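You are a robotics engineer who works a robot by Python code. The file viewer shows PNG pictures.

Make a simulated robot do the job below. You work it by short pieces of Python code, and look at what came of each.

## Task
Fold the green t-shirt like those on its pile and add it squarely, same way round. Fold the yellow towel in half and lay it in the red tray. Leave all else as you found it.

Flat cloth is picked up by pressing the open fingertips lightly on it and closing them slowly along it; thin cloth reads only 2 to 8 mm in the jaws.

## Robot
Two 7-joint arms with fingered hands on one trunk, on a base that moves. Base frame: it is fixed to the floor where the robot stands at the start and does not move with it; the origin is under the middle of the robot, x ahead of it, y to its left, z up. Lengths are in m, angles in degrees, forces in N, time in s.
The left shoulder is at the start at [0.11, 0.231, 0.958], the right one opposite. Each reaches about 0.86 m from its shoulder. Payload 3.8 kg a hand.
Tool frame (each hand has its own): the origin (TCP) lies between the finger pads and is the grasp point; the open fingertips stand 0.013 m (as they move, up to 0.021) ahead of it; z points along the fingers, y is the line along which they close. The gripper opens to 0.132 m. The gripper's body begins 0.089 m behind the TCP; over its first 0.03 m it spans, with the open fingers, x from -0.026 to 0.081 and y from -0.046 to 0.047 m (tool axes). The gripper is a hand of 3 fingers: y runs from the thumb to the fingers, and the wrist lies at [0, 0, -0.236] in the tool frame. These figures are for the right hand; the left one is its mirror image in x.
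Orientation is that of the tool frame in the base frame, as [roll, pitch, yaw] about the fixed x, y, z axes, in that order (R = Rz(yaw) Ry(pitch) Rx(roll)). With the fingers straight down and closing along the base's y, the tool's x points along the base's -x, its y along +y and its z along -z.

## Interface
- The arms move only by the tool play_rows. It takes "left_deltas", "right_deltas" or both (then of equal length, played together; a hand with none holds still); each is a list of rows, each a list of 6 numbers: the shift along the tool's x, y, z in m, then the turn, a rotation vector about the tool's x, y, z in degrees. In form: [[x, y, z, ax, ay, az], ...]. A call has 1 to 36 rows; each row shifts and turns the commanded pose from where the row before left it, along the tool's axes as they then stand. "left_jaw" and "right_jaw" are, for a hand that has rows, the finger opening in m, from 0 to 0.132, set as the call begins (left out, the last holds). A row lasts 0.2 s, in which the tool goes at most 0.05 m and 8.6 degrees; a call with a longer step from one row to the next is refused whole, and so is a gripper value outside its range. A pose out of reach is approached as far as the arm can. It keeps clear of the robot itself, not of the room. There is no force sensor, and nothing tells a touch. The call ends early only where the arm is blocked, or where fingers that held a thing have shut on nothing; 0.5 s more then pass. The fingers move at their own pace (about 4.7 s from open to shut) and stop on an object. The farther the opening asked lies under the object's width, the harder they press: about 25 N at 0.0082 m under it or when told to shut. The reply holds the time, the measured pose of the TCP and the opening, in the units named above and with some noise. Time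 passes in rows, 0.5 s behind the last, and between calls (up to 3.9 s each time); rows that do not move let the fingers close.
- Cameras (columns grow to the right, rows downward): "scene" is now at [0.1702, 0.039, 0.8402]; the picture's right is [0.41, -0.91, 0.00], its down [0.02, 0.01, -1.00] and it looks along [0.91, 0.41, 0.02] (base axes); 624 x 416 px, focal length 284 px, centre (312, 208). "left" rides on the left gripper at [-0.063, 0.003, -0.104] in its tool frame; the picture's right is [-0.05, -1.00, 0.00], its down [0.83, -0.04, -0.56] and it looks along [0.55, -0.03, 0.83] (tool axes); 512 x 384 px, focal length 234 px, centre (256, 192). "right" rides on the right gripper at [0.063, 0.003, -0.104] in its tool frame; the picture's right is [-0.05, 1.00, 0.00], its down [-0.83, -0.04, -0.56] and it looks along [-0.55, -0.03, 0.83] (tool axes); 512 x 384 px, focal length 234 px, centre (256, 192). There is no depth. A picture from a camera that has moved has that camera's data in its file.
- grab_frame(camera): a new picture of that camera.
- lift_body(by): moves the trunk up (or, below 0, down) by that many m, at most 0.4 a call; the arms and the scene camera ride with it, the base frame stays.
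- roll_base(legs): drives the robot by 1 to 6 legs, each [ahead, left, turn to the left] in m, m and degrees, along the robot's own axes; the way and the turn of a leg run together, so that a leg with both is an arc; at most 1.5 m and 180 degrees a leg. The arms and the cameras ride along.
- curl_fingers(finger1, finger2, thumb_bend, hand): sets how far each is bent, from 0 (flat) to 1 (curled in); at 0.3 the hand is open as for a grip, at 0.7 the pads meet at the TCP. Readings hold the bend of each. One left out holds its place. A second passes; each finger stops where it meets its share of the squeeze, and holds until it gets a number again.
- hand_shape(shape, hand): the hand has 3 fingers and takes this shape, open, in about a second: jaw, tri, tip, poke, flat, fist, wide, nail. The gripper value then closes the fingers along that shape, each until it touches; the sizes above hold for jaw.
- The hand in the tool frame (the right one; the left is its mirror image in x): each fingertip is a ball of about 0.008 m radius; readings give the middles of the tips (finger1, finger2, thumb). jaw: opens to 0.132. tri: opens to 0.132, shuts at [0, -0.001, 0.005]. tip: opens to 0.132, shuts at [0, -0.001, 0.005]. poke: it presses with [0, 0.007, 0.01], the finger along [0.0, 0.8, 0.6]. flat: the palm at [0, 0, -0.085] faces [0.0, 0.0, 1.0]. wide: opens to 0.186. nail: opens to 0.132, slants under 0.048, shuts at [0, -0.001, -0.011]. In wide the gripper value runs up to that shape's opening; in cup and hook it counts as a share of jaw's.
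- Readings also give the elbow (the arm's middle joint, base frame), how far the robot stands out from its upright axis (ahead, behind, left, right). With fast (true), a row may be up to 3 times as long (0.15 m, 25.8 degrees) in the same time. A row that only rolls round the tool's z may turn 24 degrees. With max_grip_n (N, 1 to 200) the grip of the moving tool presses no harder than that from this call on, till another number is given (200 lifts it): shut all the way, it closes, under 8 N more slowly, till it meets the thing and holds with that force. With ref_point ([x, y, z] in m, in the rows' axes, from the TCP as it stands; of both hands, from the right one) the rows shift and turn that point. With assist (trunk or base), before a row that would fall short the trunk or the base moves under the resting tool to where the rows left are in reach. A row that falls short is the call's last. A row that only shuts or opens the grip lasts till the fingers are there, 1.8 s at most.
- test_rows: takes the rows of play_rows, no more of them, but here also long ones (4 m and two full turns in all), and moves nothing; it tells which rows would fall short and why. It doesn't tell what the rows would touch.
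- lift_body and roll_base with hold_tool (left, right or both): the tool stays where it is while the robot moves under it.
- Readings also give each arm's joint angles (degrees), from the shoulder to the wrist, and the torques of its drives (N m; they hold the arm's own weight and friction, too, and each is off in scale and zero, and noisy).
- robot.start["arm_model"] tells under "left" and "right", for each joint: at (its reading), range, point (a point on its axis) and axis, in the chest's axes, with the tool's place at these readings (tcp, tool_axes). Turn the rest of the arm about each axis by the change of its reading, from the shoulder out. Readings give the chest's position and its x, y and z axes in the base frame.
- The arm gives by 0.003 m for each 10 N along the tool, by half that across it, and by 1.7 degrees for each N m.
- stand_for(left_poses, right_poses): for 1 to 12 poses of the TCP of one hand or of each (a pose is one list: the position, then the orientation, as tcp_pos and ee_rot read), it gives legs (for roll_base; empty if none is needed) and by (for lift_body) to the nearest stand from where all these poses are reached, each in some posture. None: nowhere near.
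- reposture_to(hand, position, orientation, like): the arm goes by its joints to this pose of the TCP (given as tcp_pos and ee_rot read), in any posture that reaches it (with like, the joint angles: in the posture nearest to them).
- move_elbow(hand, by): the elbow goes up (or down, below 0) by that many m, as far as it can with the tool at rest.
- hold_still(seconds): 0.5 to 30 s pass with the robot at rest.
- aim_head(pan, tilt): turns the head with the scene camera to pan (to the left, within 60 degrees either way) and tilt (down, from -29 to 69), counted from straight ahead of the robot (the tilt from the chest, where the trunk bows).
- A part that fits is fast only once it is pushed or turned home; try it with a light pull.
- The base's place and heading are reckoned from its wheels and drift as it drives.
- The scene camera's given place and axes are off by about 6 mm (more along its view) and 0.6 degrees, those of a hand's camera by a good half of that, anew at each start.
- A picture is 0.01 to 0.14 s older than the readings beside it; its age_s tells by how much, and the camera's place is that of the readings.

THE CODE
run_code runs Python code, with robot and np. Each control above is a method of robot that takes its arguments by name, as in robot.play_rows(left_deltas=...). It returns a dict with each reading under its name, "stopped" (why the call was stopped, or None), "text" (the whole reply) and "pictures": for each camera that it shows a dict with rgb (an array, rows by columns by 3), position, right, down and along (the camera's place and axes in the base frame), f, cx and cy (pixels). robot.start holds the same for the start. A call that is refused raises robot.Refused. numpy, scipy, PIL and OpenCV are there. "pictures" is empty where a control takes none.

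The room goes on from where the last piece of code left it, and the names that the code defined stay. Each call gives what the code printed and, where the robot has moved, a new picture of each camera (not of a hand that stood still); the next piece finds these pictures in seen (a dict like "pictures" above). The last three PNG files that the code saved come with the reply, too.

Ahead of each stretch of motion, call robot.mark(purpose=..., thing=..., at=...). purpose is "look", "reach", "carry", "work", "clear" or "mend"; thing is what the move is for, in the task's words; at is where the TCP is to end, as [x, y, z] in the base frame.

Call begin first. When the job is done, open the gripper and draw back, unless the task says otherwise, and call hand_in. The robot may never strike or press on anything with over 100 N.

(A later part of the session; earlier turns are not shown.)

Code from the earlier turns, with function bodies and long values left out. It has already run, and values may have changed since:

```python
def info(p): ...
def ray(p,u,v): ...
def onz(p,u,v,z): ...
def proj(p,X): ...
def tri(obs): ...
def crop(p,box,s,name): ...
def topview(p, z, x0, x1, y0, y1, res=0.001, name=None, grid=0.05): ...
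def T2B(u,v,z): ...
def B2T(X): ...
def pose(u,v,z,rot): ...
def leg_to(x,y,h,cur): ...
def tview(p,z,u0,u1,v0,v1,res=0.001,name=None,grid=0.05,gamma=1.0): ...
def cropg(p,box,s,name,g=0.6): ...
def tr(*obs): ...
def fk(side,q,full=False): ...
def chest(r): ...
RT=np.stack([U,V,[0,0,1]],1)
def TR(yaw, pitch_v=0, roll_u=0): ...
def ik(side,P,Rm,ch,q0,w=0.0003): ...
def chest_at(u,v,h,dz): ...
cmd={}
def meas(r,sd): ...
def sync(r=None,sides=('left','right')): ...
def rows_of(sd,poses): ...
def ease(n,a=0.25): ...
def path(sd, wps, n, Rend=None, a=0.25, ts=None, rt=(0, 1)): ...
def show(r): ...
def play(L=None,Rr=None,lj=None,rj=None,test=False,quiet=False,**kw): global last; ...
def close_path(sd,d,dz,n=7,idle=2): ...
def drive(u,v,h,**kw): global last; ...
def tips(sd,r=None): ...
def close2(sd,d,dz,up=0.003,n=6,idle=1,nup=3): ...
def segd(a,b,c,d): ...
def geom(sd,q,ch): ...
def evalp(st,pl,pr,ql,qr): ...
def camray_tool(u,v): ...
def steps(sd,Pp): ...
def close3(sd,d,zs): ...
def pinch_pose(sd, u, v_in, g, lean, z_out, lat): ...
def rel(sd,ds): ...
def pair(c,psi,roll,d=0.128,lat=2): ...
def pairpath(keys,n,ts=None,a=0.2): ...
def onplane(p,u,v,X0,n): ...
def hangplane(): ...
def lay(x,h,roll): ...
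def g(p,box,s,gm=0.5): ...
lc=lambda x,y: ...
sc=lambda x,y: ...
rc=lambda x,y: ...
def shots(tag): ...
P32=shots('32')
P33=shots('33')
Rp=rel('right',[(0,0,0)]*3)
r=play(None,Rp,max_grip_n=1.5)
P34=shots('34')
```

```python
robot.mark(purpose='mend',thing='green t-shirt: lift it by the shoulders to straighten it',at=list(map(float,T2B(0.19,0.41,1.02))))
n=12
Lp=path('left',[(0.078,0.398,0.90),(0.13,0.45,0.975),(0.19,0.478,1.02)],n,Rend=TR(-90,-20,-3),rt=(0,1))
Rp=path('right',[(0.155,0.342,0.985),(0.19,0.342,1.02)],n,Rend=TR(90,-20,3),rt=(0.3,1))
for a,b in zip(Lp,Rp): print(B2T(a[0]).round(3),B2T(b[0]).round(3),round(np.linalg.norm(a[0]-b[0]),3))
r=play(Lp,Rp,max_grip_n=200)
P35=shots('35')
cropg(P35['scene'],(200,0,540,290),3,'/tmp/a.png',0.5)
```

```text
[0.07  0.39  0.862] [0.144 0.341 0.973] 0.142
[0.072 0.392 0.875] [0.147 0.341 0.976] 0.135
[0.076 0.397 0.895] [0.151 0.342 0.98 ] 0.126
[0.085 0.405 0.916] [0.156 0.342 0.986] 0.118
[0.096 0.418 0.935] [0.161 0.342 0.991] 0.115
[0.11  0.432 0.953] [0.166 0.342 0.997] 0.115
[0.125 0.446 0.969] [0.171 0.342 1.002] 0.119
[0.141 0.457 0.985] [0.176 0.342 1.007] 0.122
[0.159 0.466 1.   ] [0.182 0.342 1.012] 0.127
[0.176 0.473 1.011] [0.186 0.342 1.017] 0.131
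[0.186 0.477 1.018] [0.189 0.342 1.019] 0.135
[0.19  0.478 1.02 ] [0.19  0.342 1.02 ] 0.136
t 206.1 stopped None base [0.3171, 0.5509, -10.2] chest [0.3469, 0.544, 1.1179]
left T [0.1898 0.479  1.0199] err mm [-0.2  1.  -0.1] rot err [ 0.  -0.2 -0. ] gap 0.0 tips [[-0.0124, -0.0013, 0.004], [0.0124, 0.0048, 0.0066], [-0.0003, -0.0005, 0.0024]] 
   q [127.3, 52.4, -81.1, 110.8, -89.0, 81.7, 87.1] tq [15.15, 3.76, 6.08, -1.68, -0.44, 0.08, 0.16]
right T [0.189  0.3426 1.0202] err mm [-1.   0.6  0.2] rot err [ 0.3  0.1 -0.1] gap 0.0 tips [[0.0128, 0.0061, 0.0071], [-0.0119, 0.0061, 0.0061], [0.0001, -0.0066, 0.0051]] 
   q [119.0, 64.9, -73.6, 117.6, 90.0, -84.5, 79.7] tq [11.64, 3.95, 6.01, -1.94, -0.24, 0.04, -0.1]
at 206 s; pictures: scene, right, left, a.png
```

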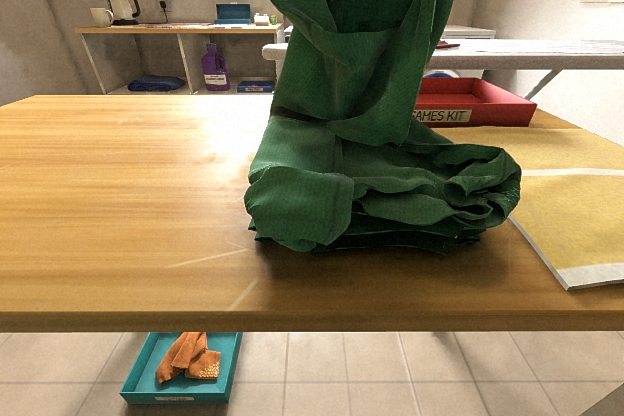

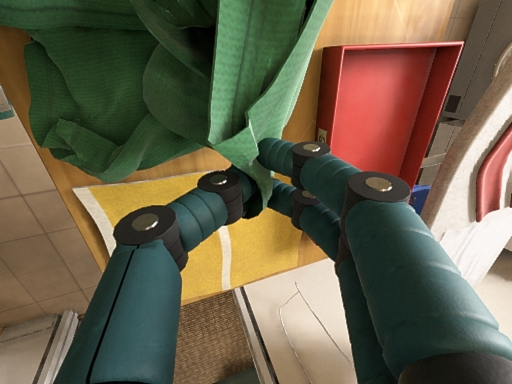

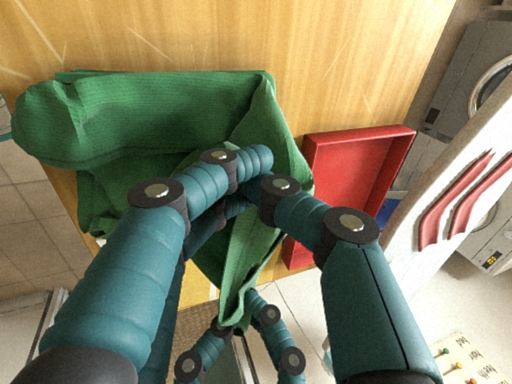

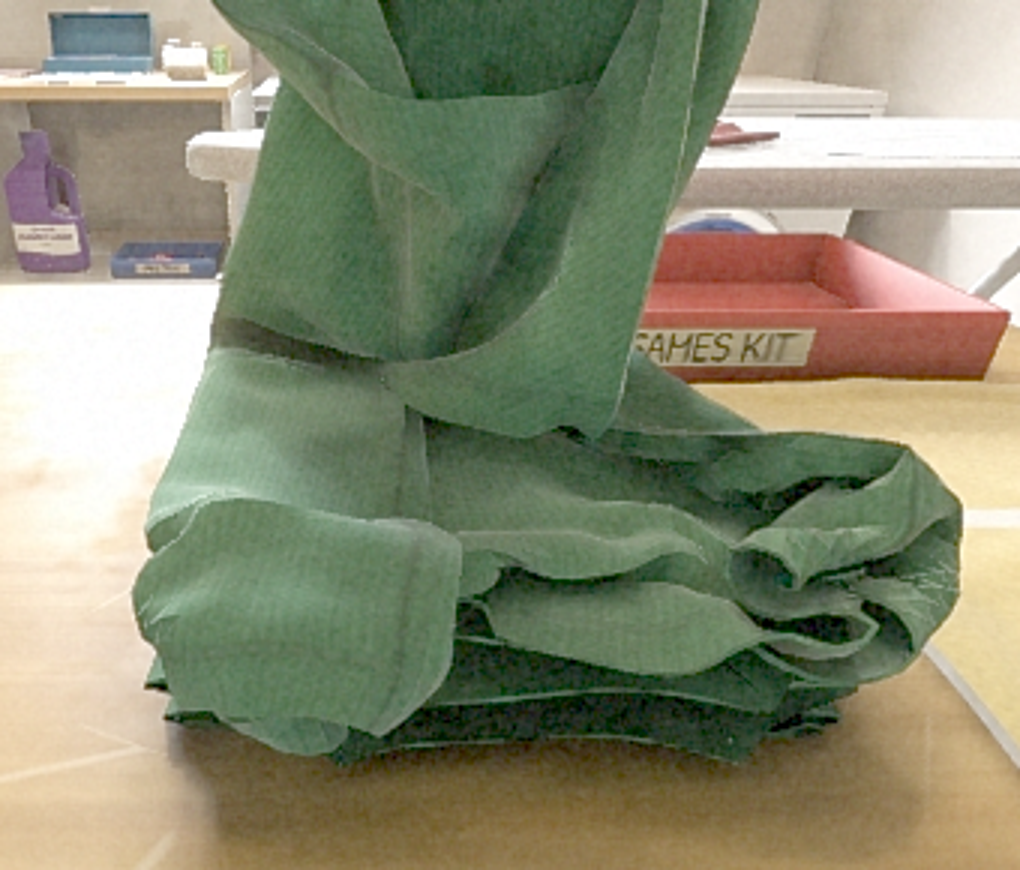

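```python
print(B2T(P35['scene']['position']), RT.T@np.array(P35['scene']['along']))
def two(keys,n,ts=None,a=0.2,d=0.136,lat=3,dzL=0.0):
    # keys: (u,v,z,roll); smooth path for both hands from the present command
    from scipy.interpolate import PchipInterpolator
    from scipy.spatial.transform import Rotation as Ro
    c0=(B2T(cmd['left'][0])+B2T(cmd['right'][0]))/2
    K=np.array([[*c0,two.roll]]+[list(k) for k in keys],float)
    if ts is None:
        s=np.r_[0,np.cumsum(np.linalg.norm(np.diff(K[:,:3],axis=0),axis=1))]; s/=s[-1]
    else: s=np.r_[0,ts]
    f=PchipInterpolator(s,K,axis=0)
    tt=np.linspace(0,1,2001); vel=np.minimum(1,np.minimum(tt/a,(1-tt)/a)+1e-3) if a>0 else np.ones_like(tt)
    S=np.cumsum(vel); S=(S-S[0])/(S[-1]-S[0])
    L=[];Rr=[]
    for i in range(1,n+1):
        u,v,z,ro=f(np.interp(i/n,tt,S))
        L.append((T2B(u,v+d/2,z),TR(-90,-ro,-lat))); Rr.append((T2B(u,v-d/2,z),TR(90,-ro,lat)))
    return L,Rr
two.roll=20
for endu,endz,ro in [(0.09,1.35,45),(0.09,1.35,60),(0.06,1.35,55),(0.12,1.35,45)]:
    L_,R_=two([(0.175,0.41,1.12,28),(0.13,0.41,1.25,ro-7),(endu,0.41,endz,ro)],16)
    print('==',endu,endz,ro); r=play(L_,R_,test=True)
```

```text
[-0.1063  0.4506  0.9662] [ 0.819  -0.0058 -0.5738]
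== 0.09 1.35 45
every row is in reach
left fingertips at the last pose, as now bent (base frame): [[0.716, 0.519, 1.348], [0.707, 0.496, 1.342], [0.711, 0.508, 1.347]]
right fingertips at the last pose, as now bent (base frame): [[0.696, 0.385, 1.35], [0.692, 0.361, 1.35], [0.684, 0.375, 1.342]]
== 0.09 1.35 60
every row is in reach
left fingertips at the last pose, as now bent (base frame): [[0.716, 0.519, 1.349], [0.709, 0.496, 1.342], [0.712, 0.508, 1.348]]
right fingertips at the last pose, as now bent (base frame): [[0.696, 0.385, 1.352], [0.692, 0.362, 1.352], [0.686, 0.375, 1.341]]
== 0.06 1.35 55
every row is in reach
left fingertips at the last pose, as now bent (base frame): [[0.687, 0.524, 1.348], [0.679, 0.501, 1.342], [0.682, 0.513, 1.348]]
right fingertips at the last pose, as now bent (base frame): [[0.666, 0.39, 1.351], [0.662, 0.366, 1.351], [0.656, 0.38, 1.341]]
== 0.12 1.35 45
every row is in reach
left fingertips at the last pose, as now bent (base frame): [[0.745, 0.514, 1.347], [0.737, 0.491, 1.342], [0.741, 0.503, 1.347]]
right fingertips at the last pose, as now bent (base frame): [[0.726, 0.38, 1.35], [0.722, 0.356, 1.349], [0.713, 0.37, 1.341]]
at 206 s; pictures: scene
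```

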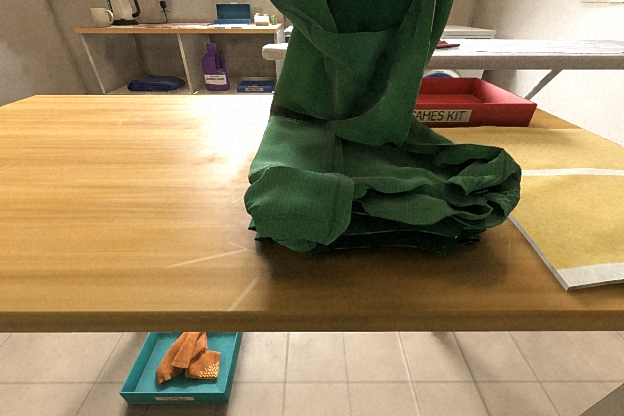

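```python
robot.mark(purpose='mend',thing='green t-shirt: lift it by the shoulders to straighten it',at=list(map(float,T2B(0.11,0.41,1.29))))
L_,R_=two([(0.185,0.41,1.12,28),(0.15,0.41,1.22,37),(0.11,0.41,1.29,42)],14)
r=play(L_,R_); two.roll=42
P36=shots('36')
cropg(P36['scene'],(200,0,560,290),3,'/tmp/a.png',0.5)
```

```text
t 209.8 stopped None base [0.3171, 0.551, -10.2] chest [0.3468, 0.5441, 1.1177]
left T [0.1098 0.4787 1.2893] err mm [-0.2  0.7 -0.7] rot err [-0.1 -0.2 -0.2] gap 0.0 tips [[-0.0124, -0.0013, 0.004], [0.0124, 0.0048, 0.0066], [-0.0003, -0.0005, 0.0024]] 
   q [156.2, 55.5, -68.9, 107.0, -79.4, 100.7, 86.8] tq [10.07, 2.58, 3.83, -3.75, -0.76, -0.01, 0.11]
right T [0.109  0.3424 1.29  ] err mm [-1.   0.4  0. ] rot err [0.2 0.1 0. ] gap 0.0 tips [[0.0128, 0.0061, 0.0071], [-0.0119, 0.0061, 0.0061], [0.0001, -0.0066, 0.0051]] 
   q [148.7, 67.4, -60.0, 113.5, 101.2, -104.7, 80.6] tq [7.92, 1.39, 3.73, -3.74, -0.62, 0.11, -0.05]
at 210 s; pictures: scene, right, left, a.png
```

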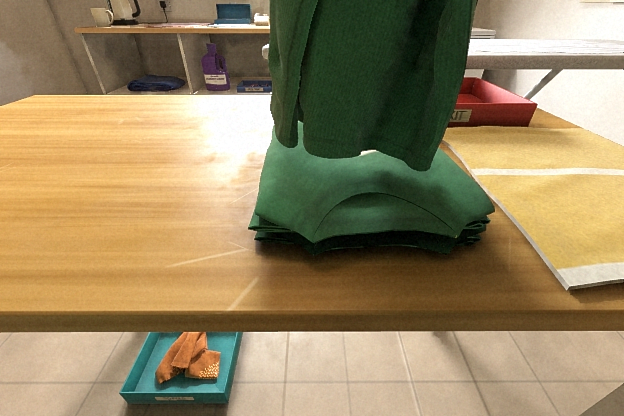

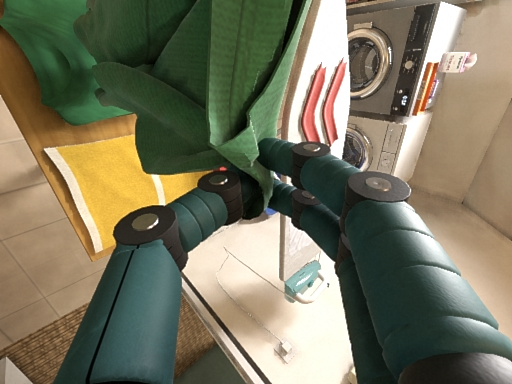

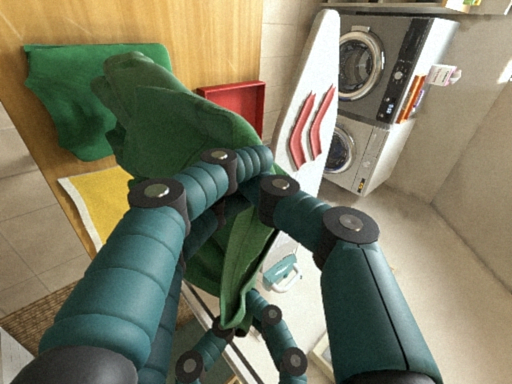

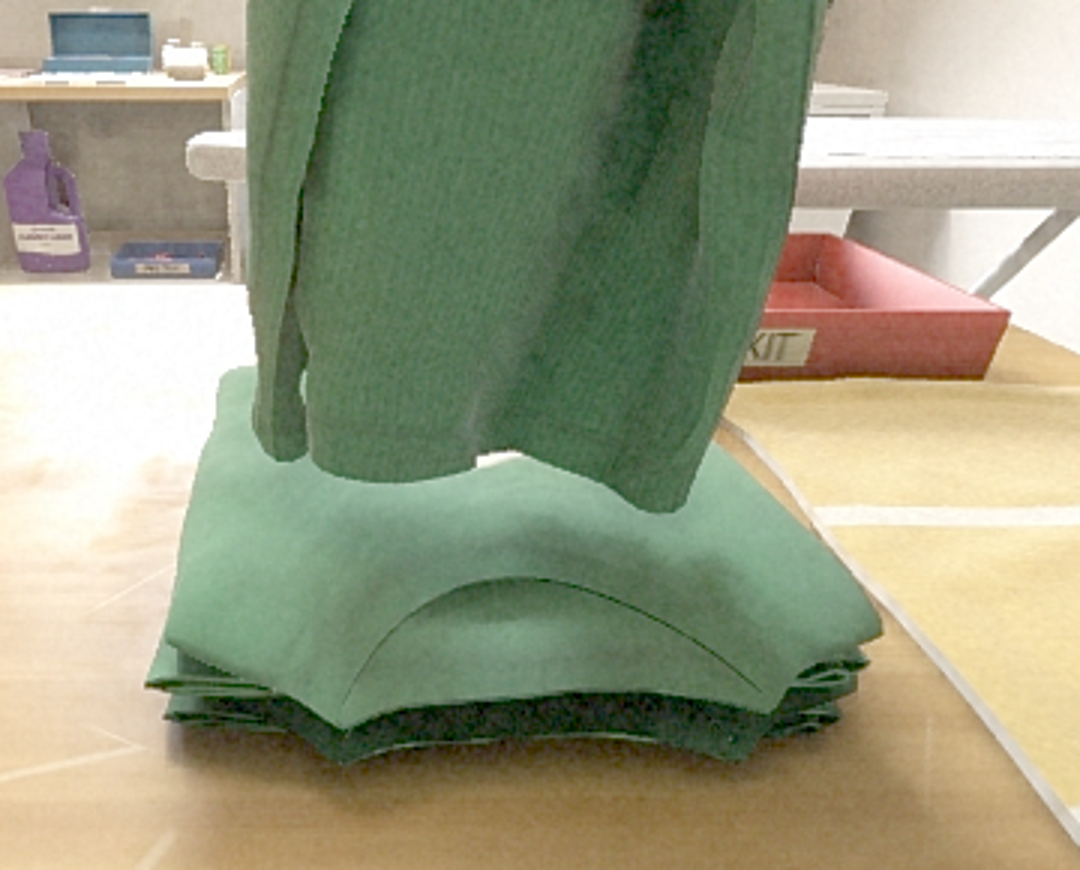

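```python
robot.mark(purpose='mend',thing='green t-shirt: hang it before the table edge to draw its flaps flat',at=list(map(float,T2B(-0.05,0.407,1.0))))
r=drive(-0.453,0.454,0)
for sd in ['left','right']: print(sd,B2T(cmd[sd][0]))
L_,R_=two([(-0.05,0.409,1.22,36),(-0.052,0.407,1.0,15)],12)
r=play(L_,R_,test=True)
```

```text
drive [-0.15 -0.    0.37] -> [-0.4476  0.4547] -0.4698538634599547 None
left [-0.0384  0.4816  1.29  ]
right [-0.0387  0.345   1.2907]
every row is in reach
left fingertips at the last pose, as now bent (base frame): [[0.574, 0.54, 0.996], [0.564, 0.517, 0.993], [0.57, 0.529, 0.997]]
right fingertips at the last pose, as now bent (base frame): [[0.555, 0.406, 0.995], [0.551, 0.382, 0.995], [0.541, 0.396, 0.993]]
at 212 s; pictures: scene, right, left
```

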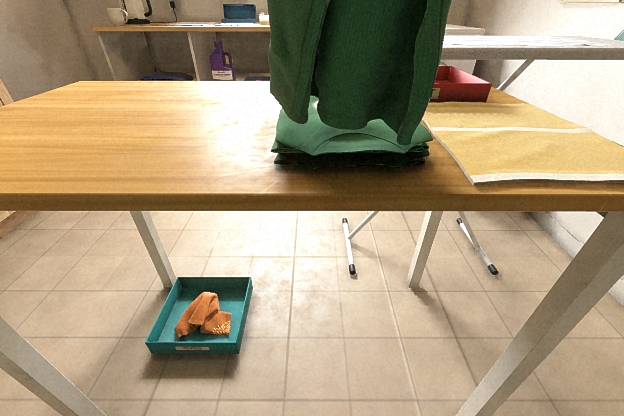

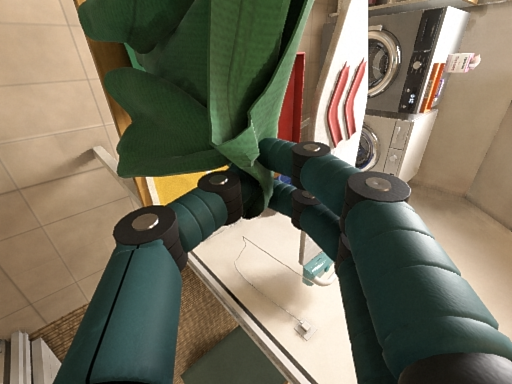

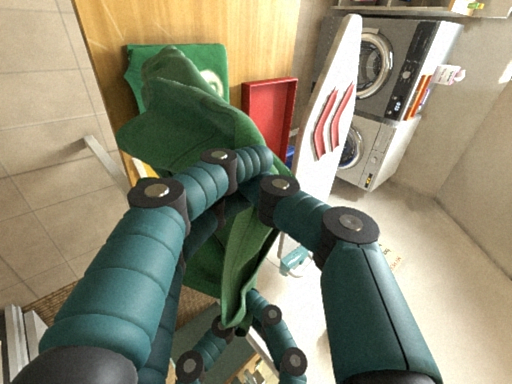

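```python
P37=shots('37')
cropg(P37['scene'],(200,0,560,260),3,'/tmp/a.png',0.5)
cropg(P37['left'],(60,0,340,260),3,'/tmp/c.png',0.6)
cropg(P37['right'],(40,0,340,260),3,'/tmp/b.png',0.6)
```

```text
at 216 s; pictures: a.png, c.png, b.png
```

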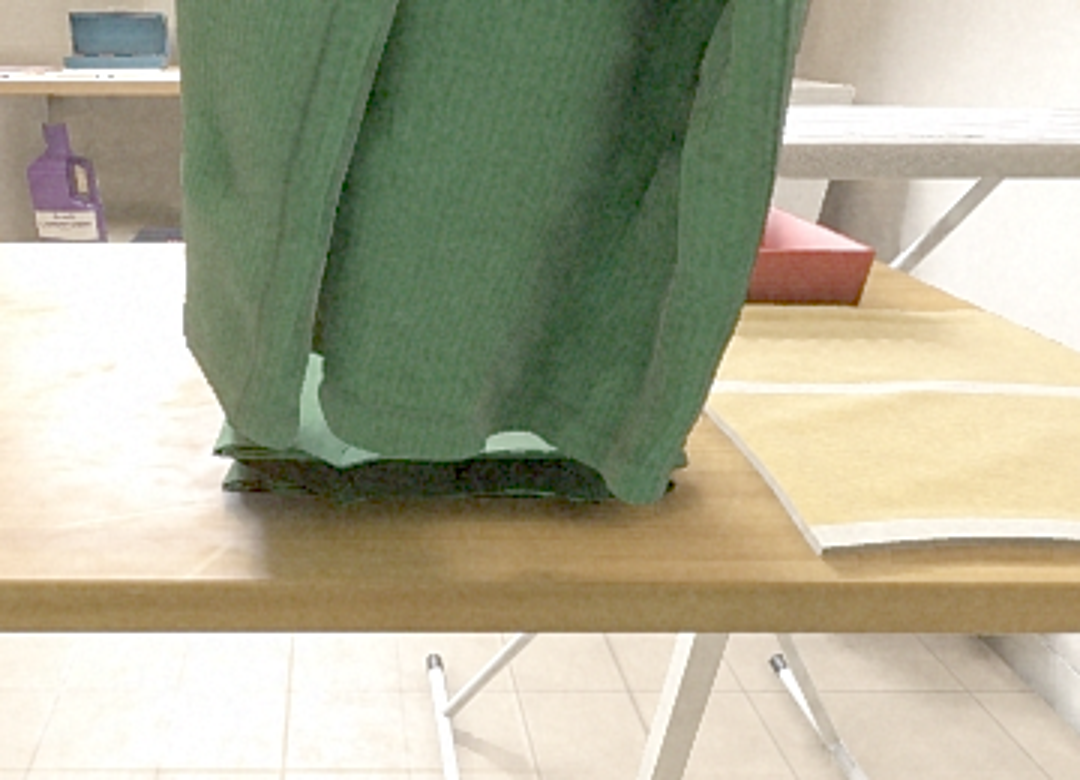

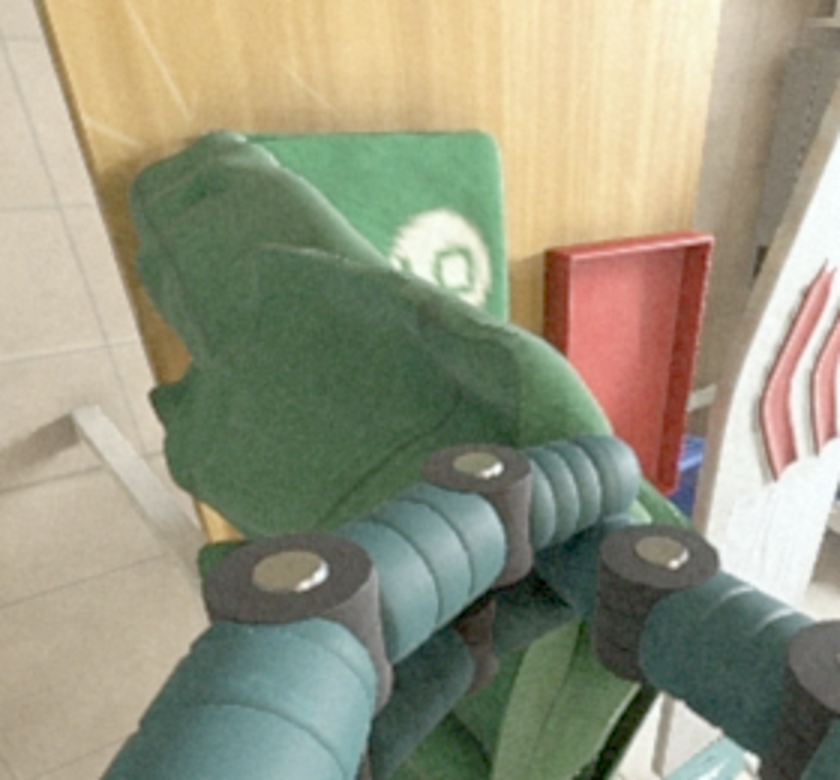

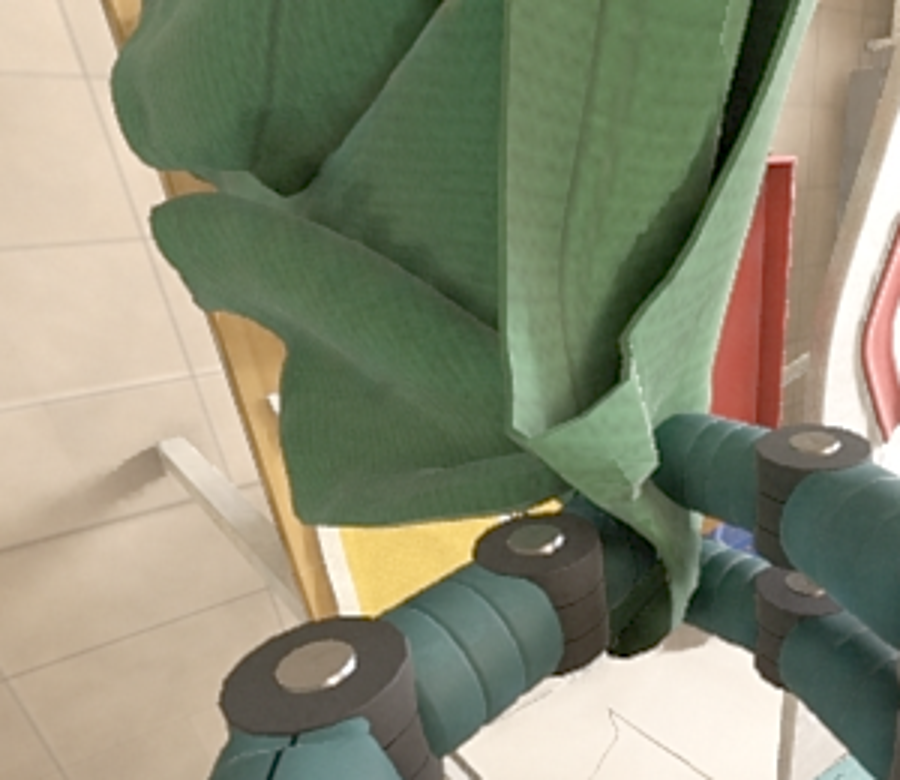

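```python
p=P37['scene']
pts={'Lgap':(305,118),'Lflap':(295,149),'baseL':(330,153),'baseR':(375,144),'Rflap':(412,167),'Lout':(262,113)}
for k,(x,y) in pts.items():
    print(k,[np.round(onz(p,x,y,z),3) for z in (0.83,0.85,0.87)])
print('table edge',onz(p,312,193,0.802))
print('pile corners',onz(p,274,163,0.805),onz(p,424,161,0.805))
print(B2T(p['position']))
```

```text
Lgap [array([0.793, 0.477, 0.83 ]), array([0.73 , 0.486, 0.85 ]), array([0.667, 0.496, 0.87 ])]
Lflap [array([0.68 , 0.506, 0.83 ]), array([0.634, 0.511, 0.85 ]), array([0.587, 0.517, 0.87 ])]
baseL [array([0.661, 0.468, 0.83 ]), array([0.618, 0.479, 0.85 ]), array([0.574, 0.49 , 0.87 ])]
baseR [array([0.678, 0.408, 0.83 ]), array([0.632, 0.428, 0.85 ]), array([0.586, 0.447, 0.87 ])]
Rflap [array([0.612, 0.392, 0.83 ]), array([0.576, 0.414, 0.85 ]), array([0.54 , 0.436, 0.87 ])]
Lout [array([0.83, 0.54, 0.83]), array([0.761, 0.54 , 0.85 ]), array([0.693, 0.541, 0.87 ])]
table edge [0.6239 0.4958 0.802 ]
pile corners [0.6984 0.5317 0.805 ] [0.6706 0.3409 0.805 ]
[-0.2538  0.4525  0.9658]
at 216 s; pictures: none, as the robot has not moved
```

```python
pl=P37['left']
for ns,s in [('Lout',(262,113)),('Lflap',(295,149)),('Lgap',(305,118))]:
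    for nl,l in [('top',(133,44)),('left',(104,65)),('right',(150,52)),('low',(106,92))]:
        print(ns,nl,tr((p,*s),(pl,*l)))
for k,(x,y) in pts.items():
    print(k,[np.round(B2T(onz(p,x,y,z)),3) for z in (0.85,0.87,0.89)])
print('table edge',B2T(onz(p,312,193,0.802)))
print('pile corners',B2T(onz(p,274,163,0.805)),B2T(onz(p,424,161,0.805)))
```

```text
Lout top (array([0.0512, 0.5038, 0.8754]), [array([ 0.6, -0.2]), array([-0.2, -0.5])])
Lout left (array([-0.0082,  0.486 ,  0.8951]), [array([ 9.6, -2.7]), array([-3.4, -6. ])])
Lout right (array([0.0767, 0.4994, 0.8702]), [array([ 8. , -2.3]), array([-2.7, -6. ])])
Lout low (array([-0.0246,  0.4667,  0.9065]), [array([ 30.8, -11.4]), array([-10.9, -17. ])])
Lflap top (array([0.0704, 0.4851, 0.8238]), [array([-10.6,   1.9]), array([2.9, 8. ])])
Lflap left (array([0.0032, 0.4697, 0.8547]), [array([-1.7,  0.4]), array([0.5, 1.1])])
Lflap right (array([0.1029, 0.4784, 0.8112]), [array([-3.2,  0.7]), array([0.9, 2.5])])
Lflap low (array([-0.0134,  0.45  ,  0.8682]), [array([18.9, -6.3]), array([ -6.1, -10.9])])
Lgap top (array([0.0567, 0.4806, 0.8653]), [array([-19.5,   2.6]), array([ 4.3, 14.2])])
Lgap left (array([-0.0027,  0.4669,  0.8851]), [array([-10.1,   2. ]), array([2.6, 6.3])])
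Lgap right (array([0.0866, 0.474 , 0.8563]), [array([-11.8,   2. ]), array([2.6, 8.8])])
Lgap low (array([-0.016 ,  0.4482,  0.8937]), [array([11.3, -3.3]), array([-3. , -6.4])])
Lgap [array([0.114, 0.46 , 0.85 ]), array([0.051, 0.459, 0.87 ]), array([-0.013,  0.458,  0.89 ])]
Lflap [array([0.015, 0.469, 0.85 ]), array([-0.031,  0.466,  0.87 ]), array([-0.078,  0.463,  0.89 ])]
baseL [array([0.005, 0.434, 0.85 ]), array([-0.039,  0.437,  0.87 ]), array([-0.084,  0.44 ,  0.89 ])]
baseR [array([0.028, 0.386, 0.85 ]), array([-0.021,  0.397,  0.87 ]), array([-0.069,  0.409,  0.89 ])]
Rflap [array([-0.025,  0.362,  0.85 ]), array([-0.065,  0.378,  0.87 ]), array([-0.104,  0.394,  0.89 ])]
Lout [array([0.136, 0.519, 0.85 ]), array([0.069, 0.508, 0.87 ]), array([0.001, 0.496, 0.89 ])]
table edge [0.0083 0.4516 0.802 ]
pile corners [0.0756 0.4998 0.805 ] [0.0808 0.307  0.805 ]
at 216 s; pictures: none, as the robot has not moved
```

```python
P38=shots('38')
cropg(P38['scene'],(200,0,560,260),3,'/tmp/a.png',0.5)
cropg(P38['left'],(60,0,340,260),3,'/tmp/c.png',0.6)
```

```text
at 216 s; pictures: a.png, c.png
```

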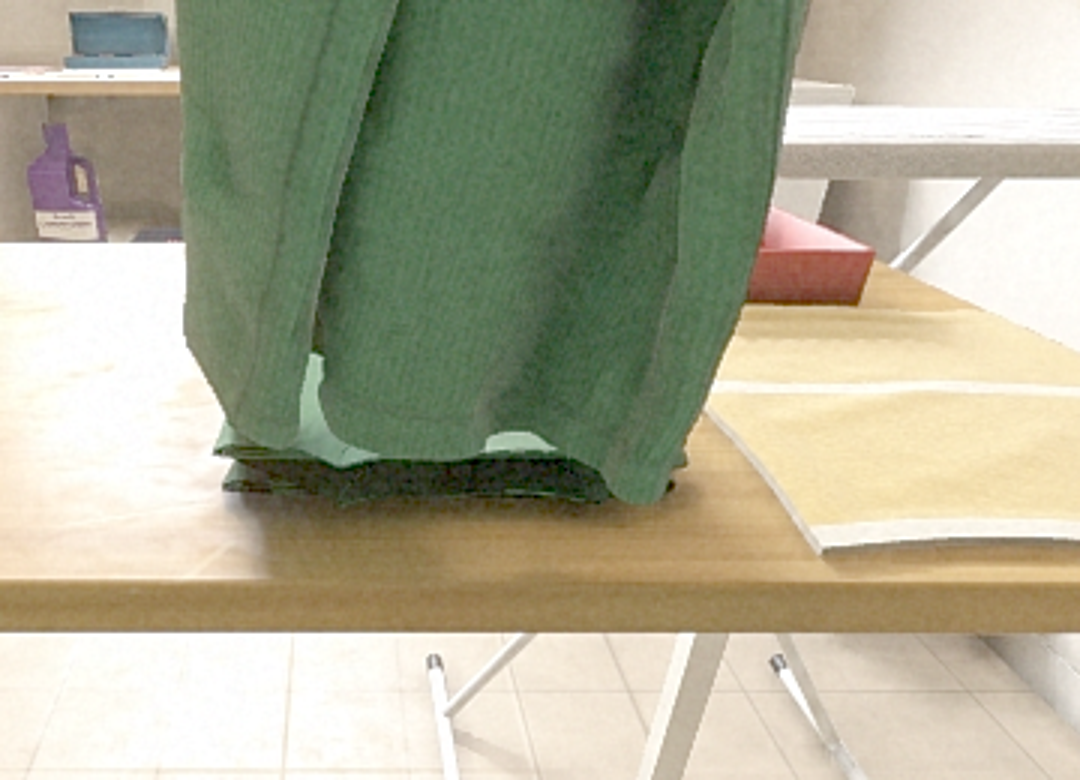

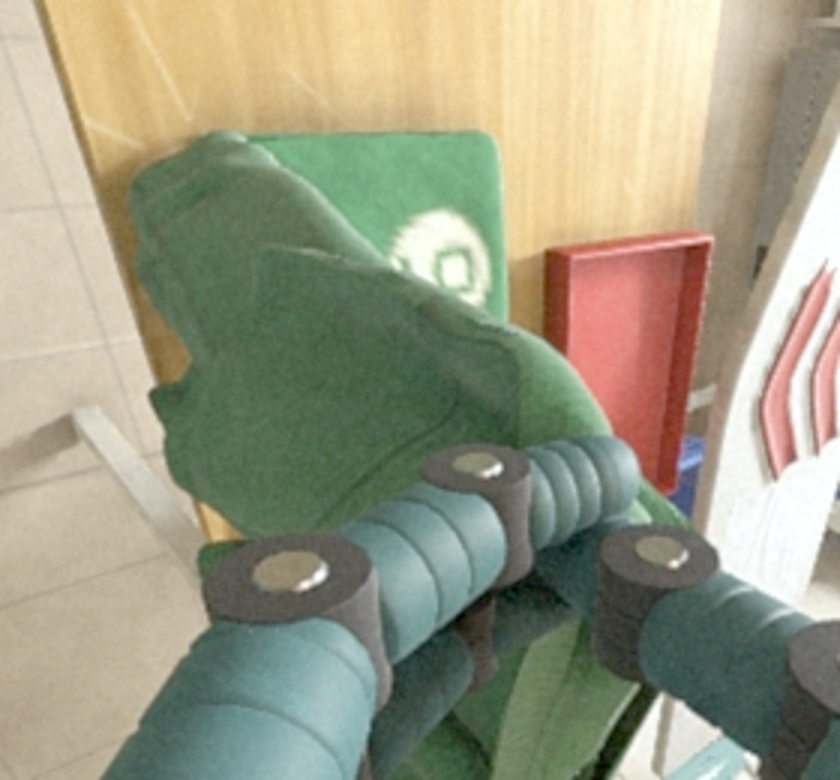

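```python
L_,R_=two([(-0.098,0.411,1.275,36),(-0.105,0.409,1.20,28),(-0.085,0.408,1.09,18),(-0.05,0.407,1.0,10)],20)
r=play(L_,R_,test=True)
if 'every row' in r['text']:
    r=play(L_,R_); two.roll=10
```

```text
every row is in reach
left fingertips at the last pose, as now bent (base frame): [[0.576, 0.54, 0.995], [0.565, 0.517, 0.993], [0.572, 0.528, 0.996]]
right fingertips at the last pose, as now bent (base frame): [[0.557, 0.405, 0.994], [0.553, 0.382, 0.994], [0.542, 0.396, 0.993]]
t 219.9 stopped None base [0.1749, 0.5767, -10.2] chest [0.2022, 0.5702, 1.1173]
left T [-0.0491  0.4749  0.9995] err mm [ 0.9 -0.1 -0.5] rot err [-0.1 -0.3  0.1] gap 0.0 tips [[-0.0124, -0.0013, 0.004], [0.012, 0.0054, 0.0054], [-0.0003, -0.0005, 0.0024]] 
   q [127.8, 52.1, -79.6, 120.7, -79.5, 81.7, 96.6] tq [13.78, 2.86, 5.89, -1.87, -0.27, -0.02, 0.06]
right T [-0.0491  0.3394  0.9996] err mm [ 0.9  0.4 -0.4] rot err [-0.1  0.   0. ] gap 0.0 tips [[0.0128, 0.0061, 0.0071], [-0.0119, 0.0061, 0.0061], [0.0001, -0.0066, 0.0051]] 
   q [118.6, 67.9, -71.9, 129.0, 100.3, -86.0, 87.9] tq [10.41, 3.79, 5.17, -2.17, -0.22, 0.05, -0.14]
at 220 s; pictures: scene, right, left
```

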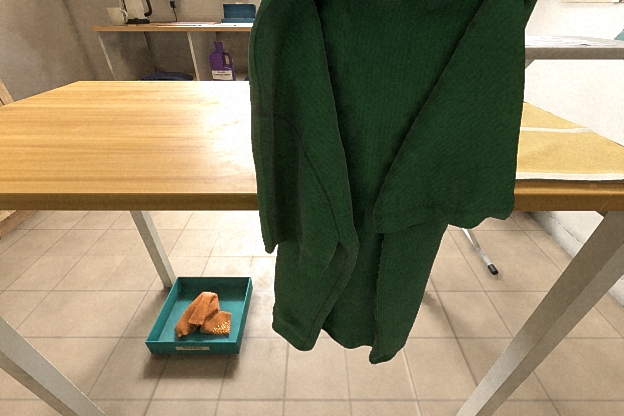

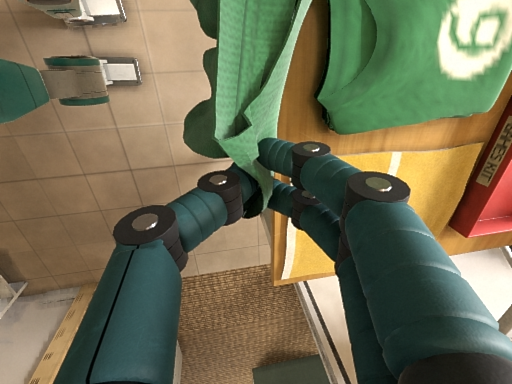

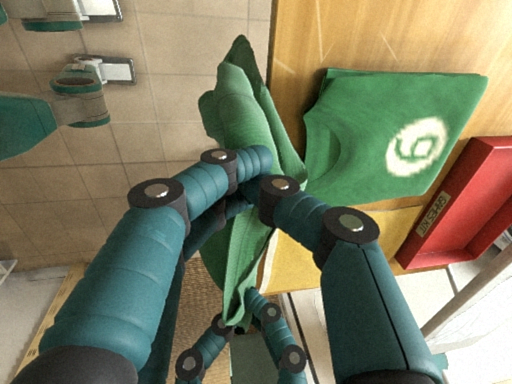

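```python
P39=shots('39')
cropg(P39['scene'],(220,0,570,380),3,'/tmp/a.png',0.45)
cropg(P39['left'],(150,10,350,350),3,'/tmp/c.png',0.6)
cropg(P39['right'],(150,0,350,240),4,'/tmp/b.png',0.6)
```

```text
at 221 s; pictures: a.png, c.png, b.png
```

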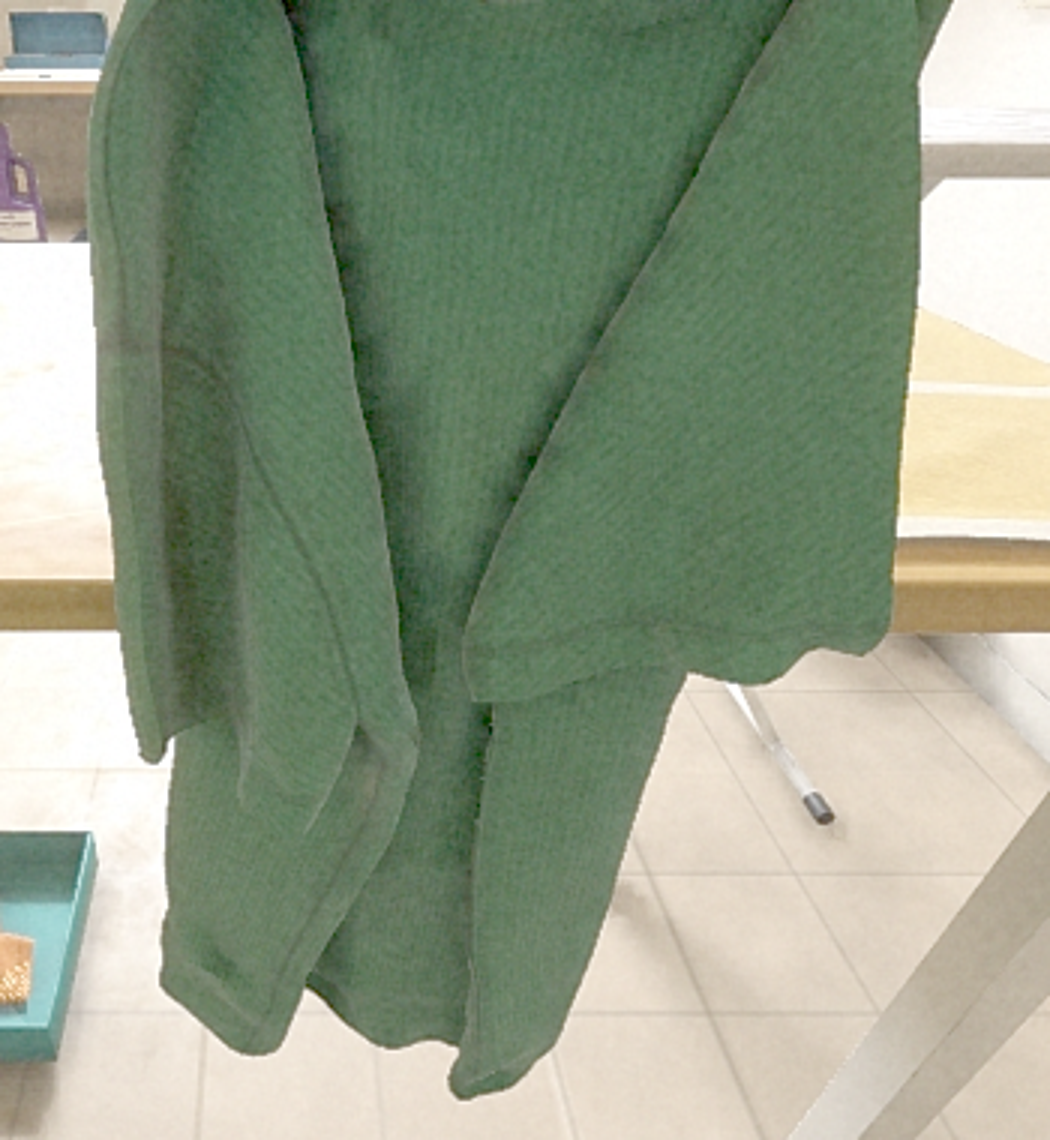

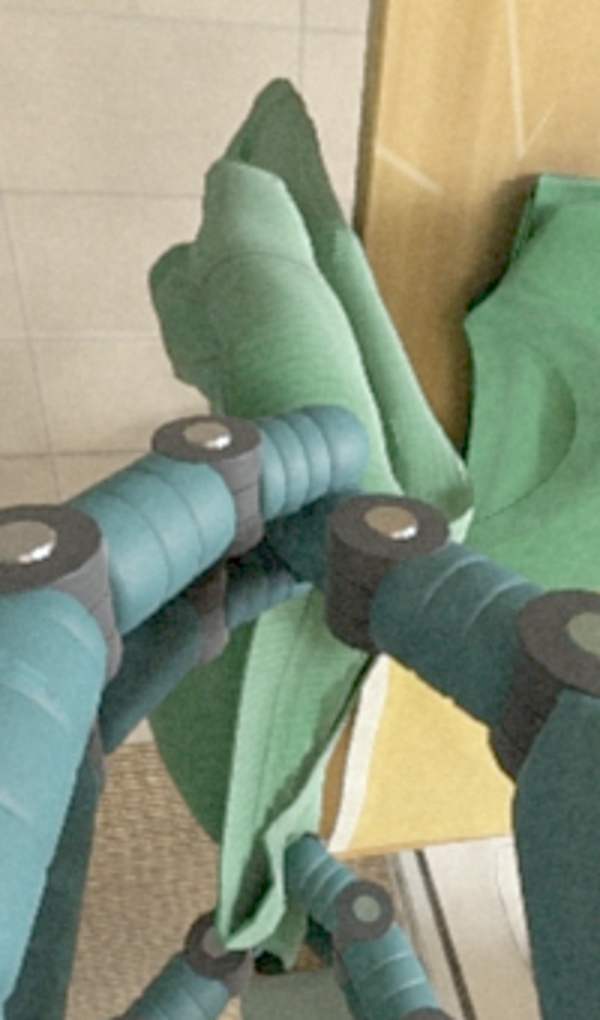

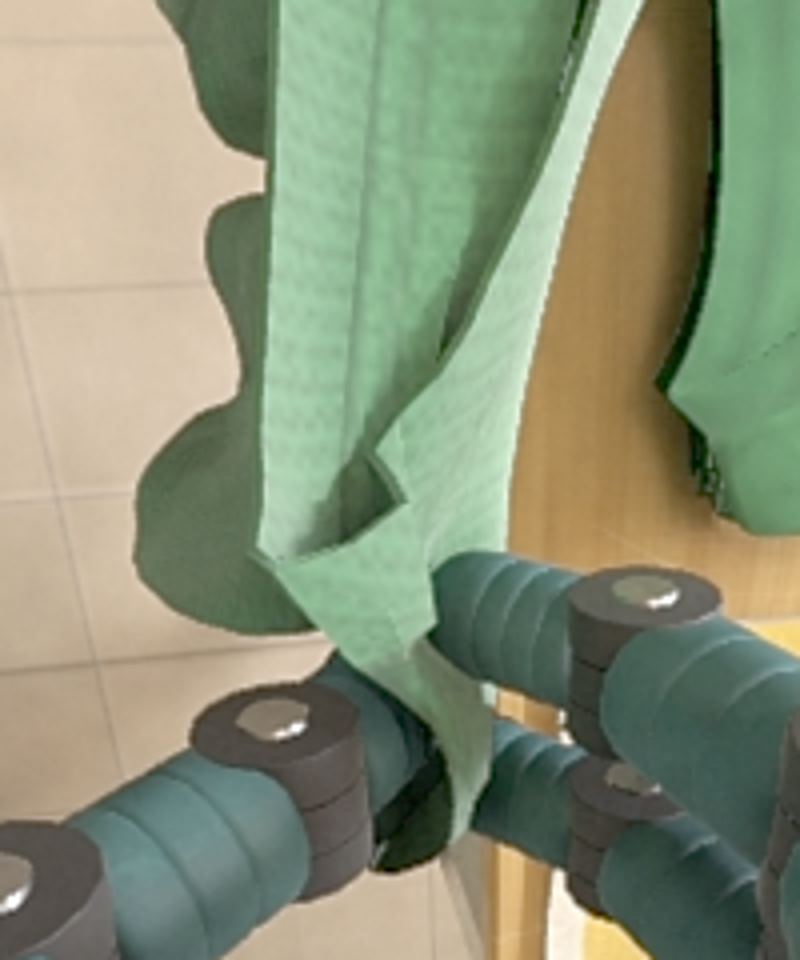

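```python
robot.mark(purpose='work',thing='green t-shirt: draw it over the edge onto the pile so its flaps lie flat',at=list(map(float,T2B(0.24,0.408,0.925))))
L_,R_=two([(0.0,0.407,0.965,10),(0.08,0.408,0.935,12),(0.24,0.408,0.925,18)],18,d=0.138)
r=play(L_,R_,test=True)
if 'every row' in r['text']:
    r=play(L_,R_); two.roll=18
    P40=shots('40')
    cropg(P40['scene'],(220,30,500,330),3,'/tmp/a.png',0.45)
```

```text
every row is in reach
left fingertips at the last pose, as now bent (base frame): [[0.862, 0.492, 0.921], [0.852, 0.469, 0.919], [0.858, 0.48, 0.922]]
right fingertips at the last pose, as now bent (base frame): [[0.843, 0.356, 0.92], [0.839, 0.332, 0.92], [0.829, 0.346, 0.917]]
t 225.1 stopped None base [0.1749, 0.5767, -10.2] chest [0.2021, 0.5702, 1.1177]
left T [0.2404 0.4768 0.9238] err mm [ 0.4 -0.2 -1.2] rot err [ 0.2 -0.2 -0.1] gap 0.0 tips [[-0.0124, -0.0013, 0.004], [0.0119, 0.0044, 0.0062], [-0.0003, -0.0005, 0.0024]] 
   q [116.0, 31.4, -85.4, 55.8, -90.6, 71.7, 50.4] tq [19.4, 5.5, 5.23, -0.8, -0.43, -0.37, 0.11]
right T [0.2403 0.3385 0.9239] err mm [ 0.3 -0.5 -1.1] rot err [-0.1  0.2 -0.2] gap 0.0 tips [[0.0128, 0.0061, 0.0071], [-0.0119, 0.0061, 0.0061], [0.0001, -0.0066, 0.0051]] 
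   q [110.1, 43.7, -78.7, 65.2, 85.4, -73.9, 46.5] tq [17.59, 5.94, 5.87, -0.59, -0.19, 0.29, -0.03]
at 225 s; pictures: scene, right, left, a.png
```

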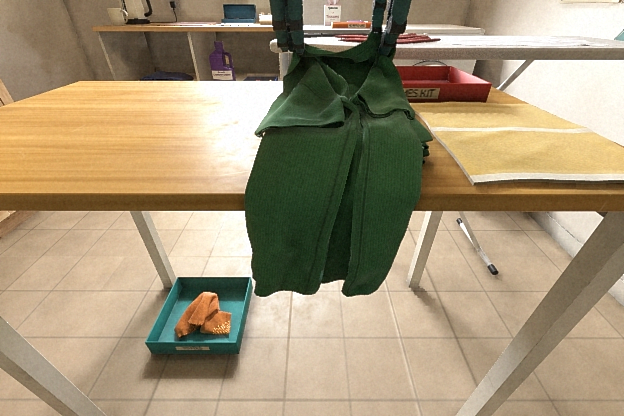

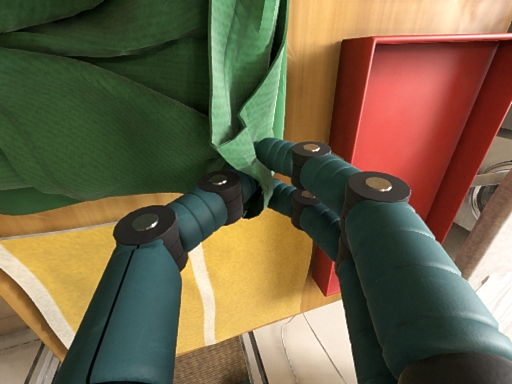

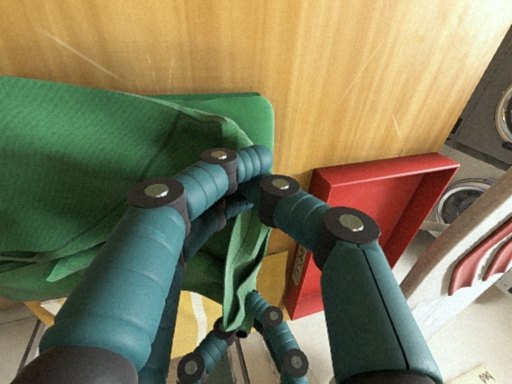

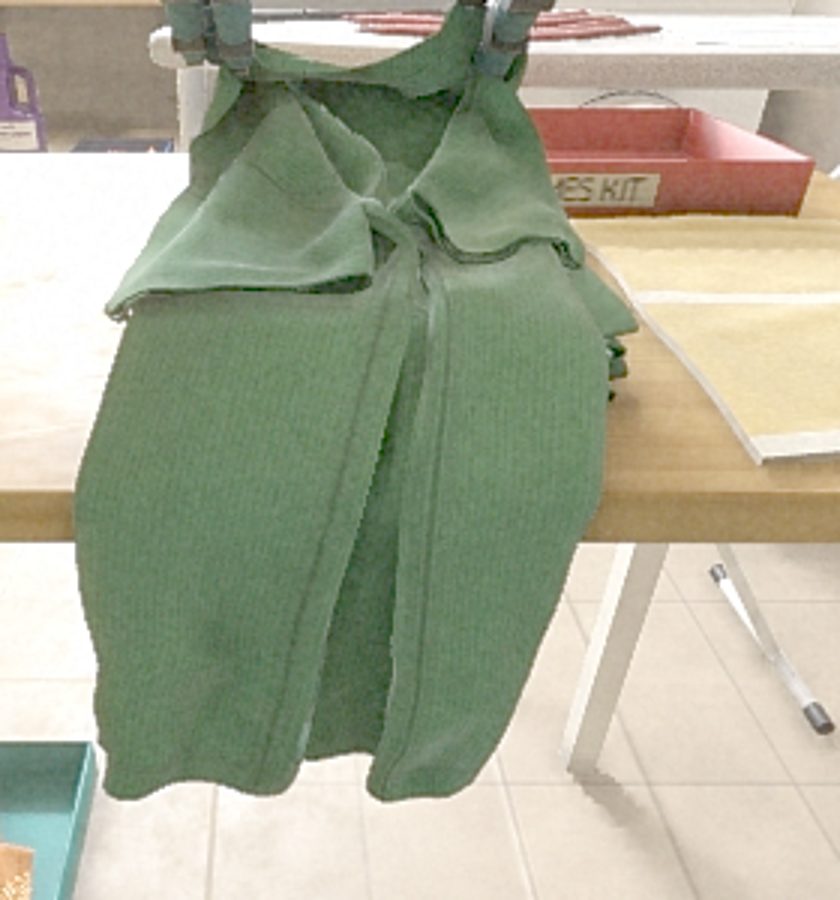

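```python
p=P40['scene']
def onu(p,x,y,u):
    d=np.array(p['along'])+np.array(p['right'])*(x-p['cx'])/p['f']+np.array(p['down'])*(y-p['cy'])/p['f']
    o=B2T(p['position']); dt=RT.T@d
    return o+dt*(u-o[0])/dt[0]
for k,(x,y) in {'Ledge':(245,196),'Redge':(421,190),'Lflap':(343,185),'Rflap':(355,185),'hemL':(256,295),'hemR':(378,292),'hemmid':(332,282)}.items():
    print(k,onu(p,x,y,0.0).round(3),onu(p,x,y,-0.02).round(3))
for k,(x,y) in {'Lcuff':(256,135),'Rcuff':(414,117),'Lbody':(262,138),'Rbody':(420,140),'pileR':(432,139)}.items():
    print(k,B2T(onz(p,x,y,0.852)).round(3))
tview(P40['left'],0.845,0.0,0.45,0.25,0.6,name='/tmp/c.png')
tview(P40['right'],0.845,0.0,0.45,0.15,0.5,name='/tmp/b.png')
```

```text
Ledge [0.    0.522 0.804] [-0.02   0.517  0.816]
Redge [0.    0.338 0.811] [-0.02   0.347  0.823]
Lflap [0.    0.42  0.817] [-0.02   0.422  0.829]
Rflap [0.    0.407 0.817] [-0.02   0.411  0.829]
hemL [0.    0.529 0.641] [-0.02   0.523  0.667]
hemR [0.    0.361 0.647] [-0.02   0.368  0.672]
hemmid [0.    0.425 0.668] [-0.02   0.427  0.691]
Lcuff [0.049 0.513 0.852]
Rcuff [0.112 0.32  0.852]
Lbody [0.04  0.505 0.852]
Rbody [0.034 0.337 0.852]
pileR [0.037 0.323 0.852]
at 225 s; pictures: c.png, b.png
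```

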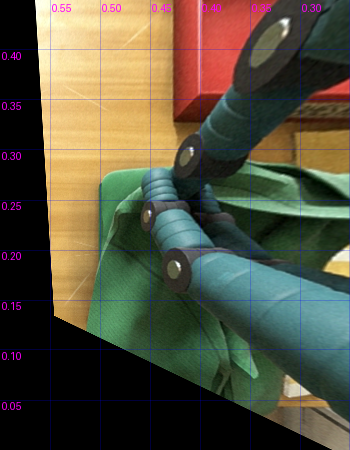

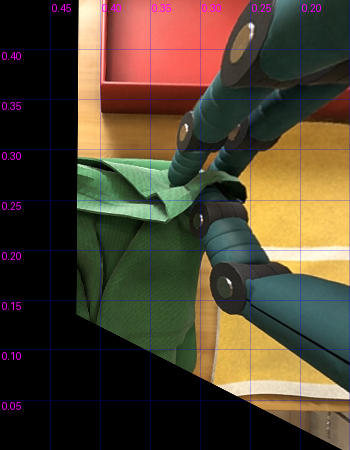

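```python
def two(keys,n,ts=None,a=0.2,d=0.138,lat=3):
    # keys: (u,v,z,roll,skew); skew = how far the right hand is ahead of the left
    from scipy.interpolate import PchipInterpolator
    l0=B2T(cmd['left'][0]); r0=B2T(cmd['right'][0]); c0=(l0+r0)/2
    K=np.array([[*c0,two_roll[0],r0[0]-l0[0]]]+[list(k) for k in keys],float)
    if ts is None:
        s=np.r_[0,np.cumsum(np.linalg.norm(np.diff(K[:,:3],axis=0),axis=1))]; s/=s[-1]
    else: s=np.r_[0,ts]
    f=PchipInterpolator(s,K,axis=0)
    tt=np.linspace(0,1,2001); vel=np.minimum(1,np.minimum(tt/a,(1-tt)/a)+1e-3) if a>0 else np.ones_like(tt)
    S=np.cumsum(vel); S=(S-S[0])/(S[-1]-S[0])
    L=[];Rr=[]
    for i in range(1,n+1):
        u,v,z,ro,sk=f(np.interp(i/n,tt,S))
        L.append((T2B(u-sk/2,v+d/2,z),TR(-90,-ro,-lat))); Rr.append((T2B(u+sk/2,v-d/2,z),TR(90,-ro,lat)))
    return L,Rr
two_roll=[18]
robot.mark(purpose='work',thing='green t-shirt: draw it onto the pile in line with it',at=list(map(float,T2B(0.38,0.362,0.93))))
L_,R_=two([(0.268,0.362,0.93,25,0.008)],6)
r=play(L_,R_,test=True)
if 'every row' in r['text']:
    r=play(L_,R_); two_roll[0]=25
    r=drive(-0.34,0.4547,-0.4)
    for sd in ['left','right']: print(sd,B2T(cmd[sd][0]))
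```

```text
every row is in reach
left fingertips at the last pose, as now bent (base frame): [[0.879, 0.442, 0.926], [0.869, 0.419, 0.922], [0.874, 0.431, 0.927]]
right fingertips at the last pose, as now bent (base frame): [[0.867, 0.305, 0.926], [0.863, 0.282, 0.926], [0.853, 0.296, 0.922]]
t 227.2 stopped None base [0.1749, 0.5767, -10.2] chest [0.202, 0.5704, 1.1175]
left T [0.2645 0.4304 0.9294] err mm [ 0.5 -0.6 -0.6] rot err [ 0.2 -0.2  0. ] gap 0.0 tips [[-0.0124, -0.0013, 0.004], [0.0119, 0.0044, 0.0062], [-0.0003, -0.0005, 0.0024]] 
   q [117.5, 23.2, -86.6, 47.5, -95.2, 67.2, 52.2] tq [19.82, 5.9, 4.68, -0.94, -0.44, -0.37, 0.13]
right T [0.2722 0.2932 0.9291] err mm [ 0.2  0.2 -0.9] rot err [-0.1 -0.1 -0.1] gap 0.0 tips [[0.0128, 0.0061, 0.0071], [-0.0119, 0.0061, 0.0061], [0.0001, -0.0066, 0.0051]] 
   q [108.8, 48.7, -79.8, 66.5, 81.8, -66.7, 43.9] tq [17.4, 5.97, 6.05, -0.88, -0.3, 0.33, -0.02]
drive [ 0.108  0.001 -0.03 ] -> [-0.3401  0.4532] -0.4698538634599547 None
left [0.3714 0.4286 0.9295]
right [0.3786 0.2913 0.9295]
at 229 s; pictures: scene, right, left
```

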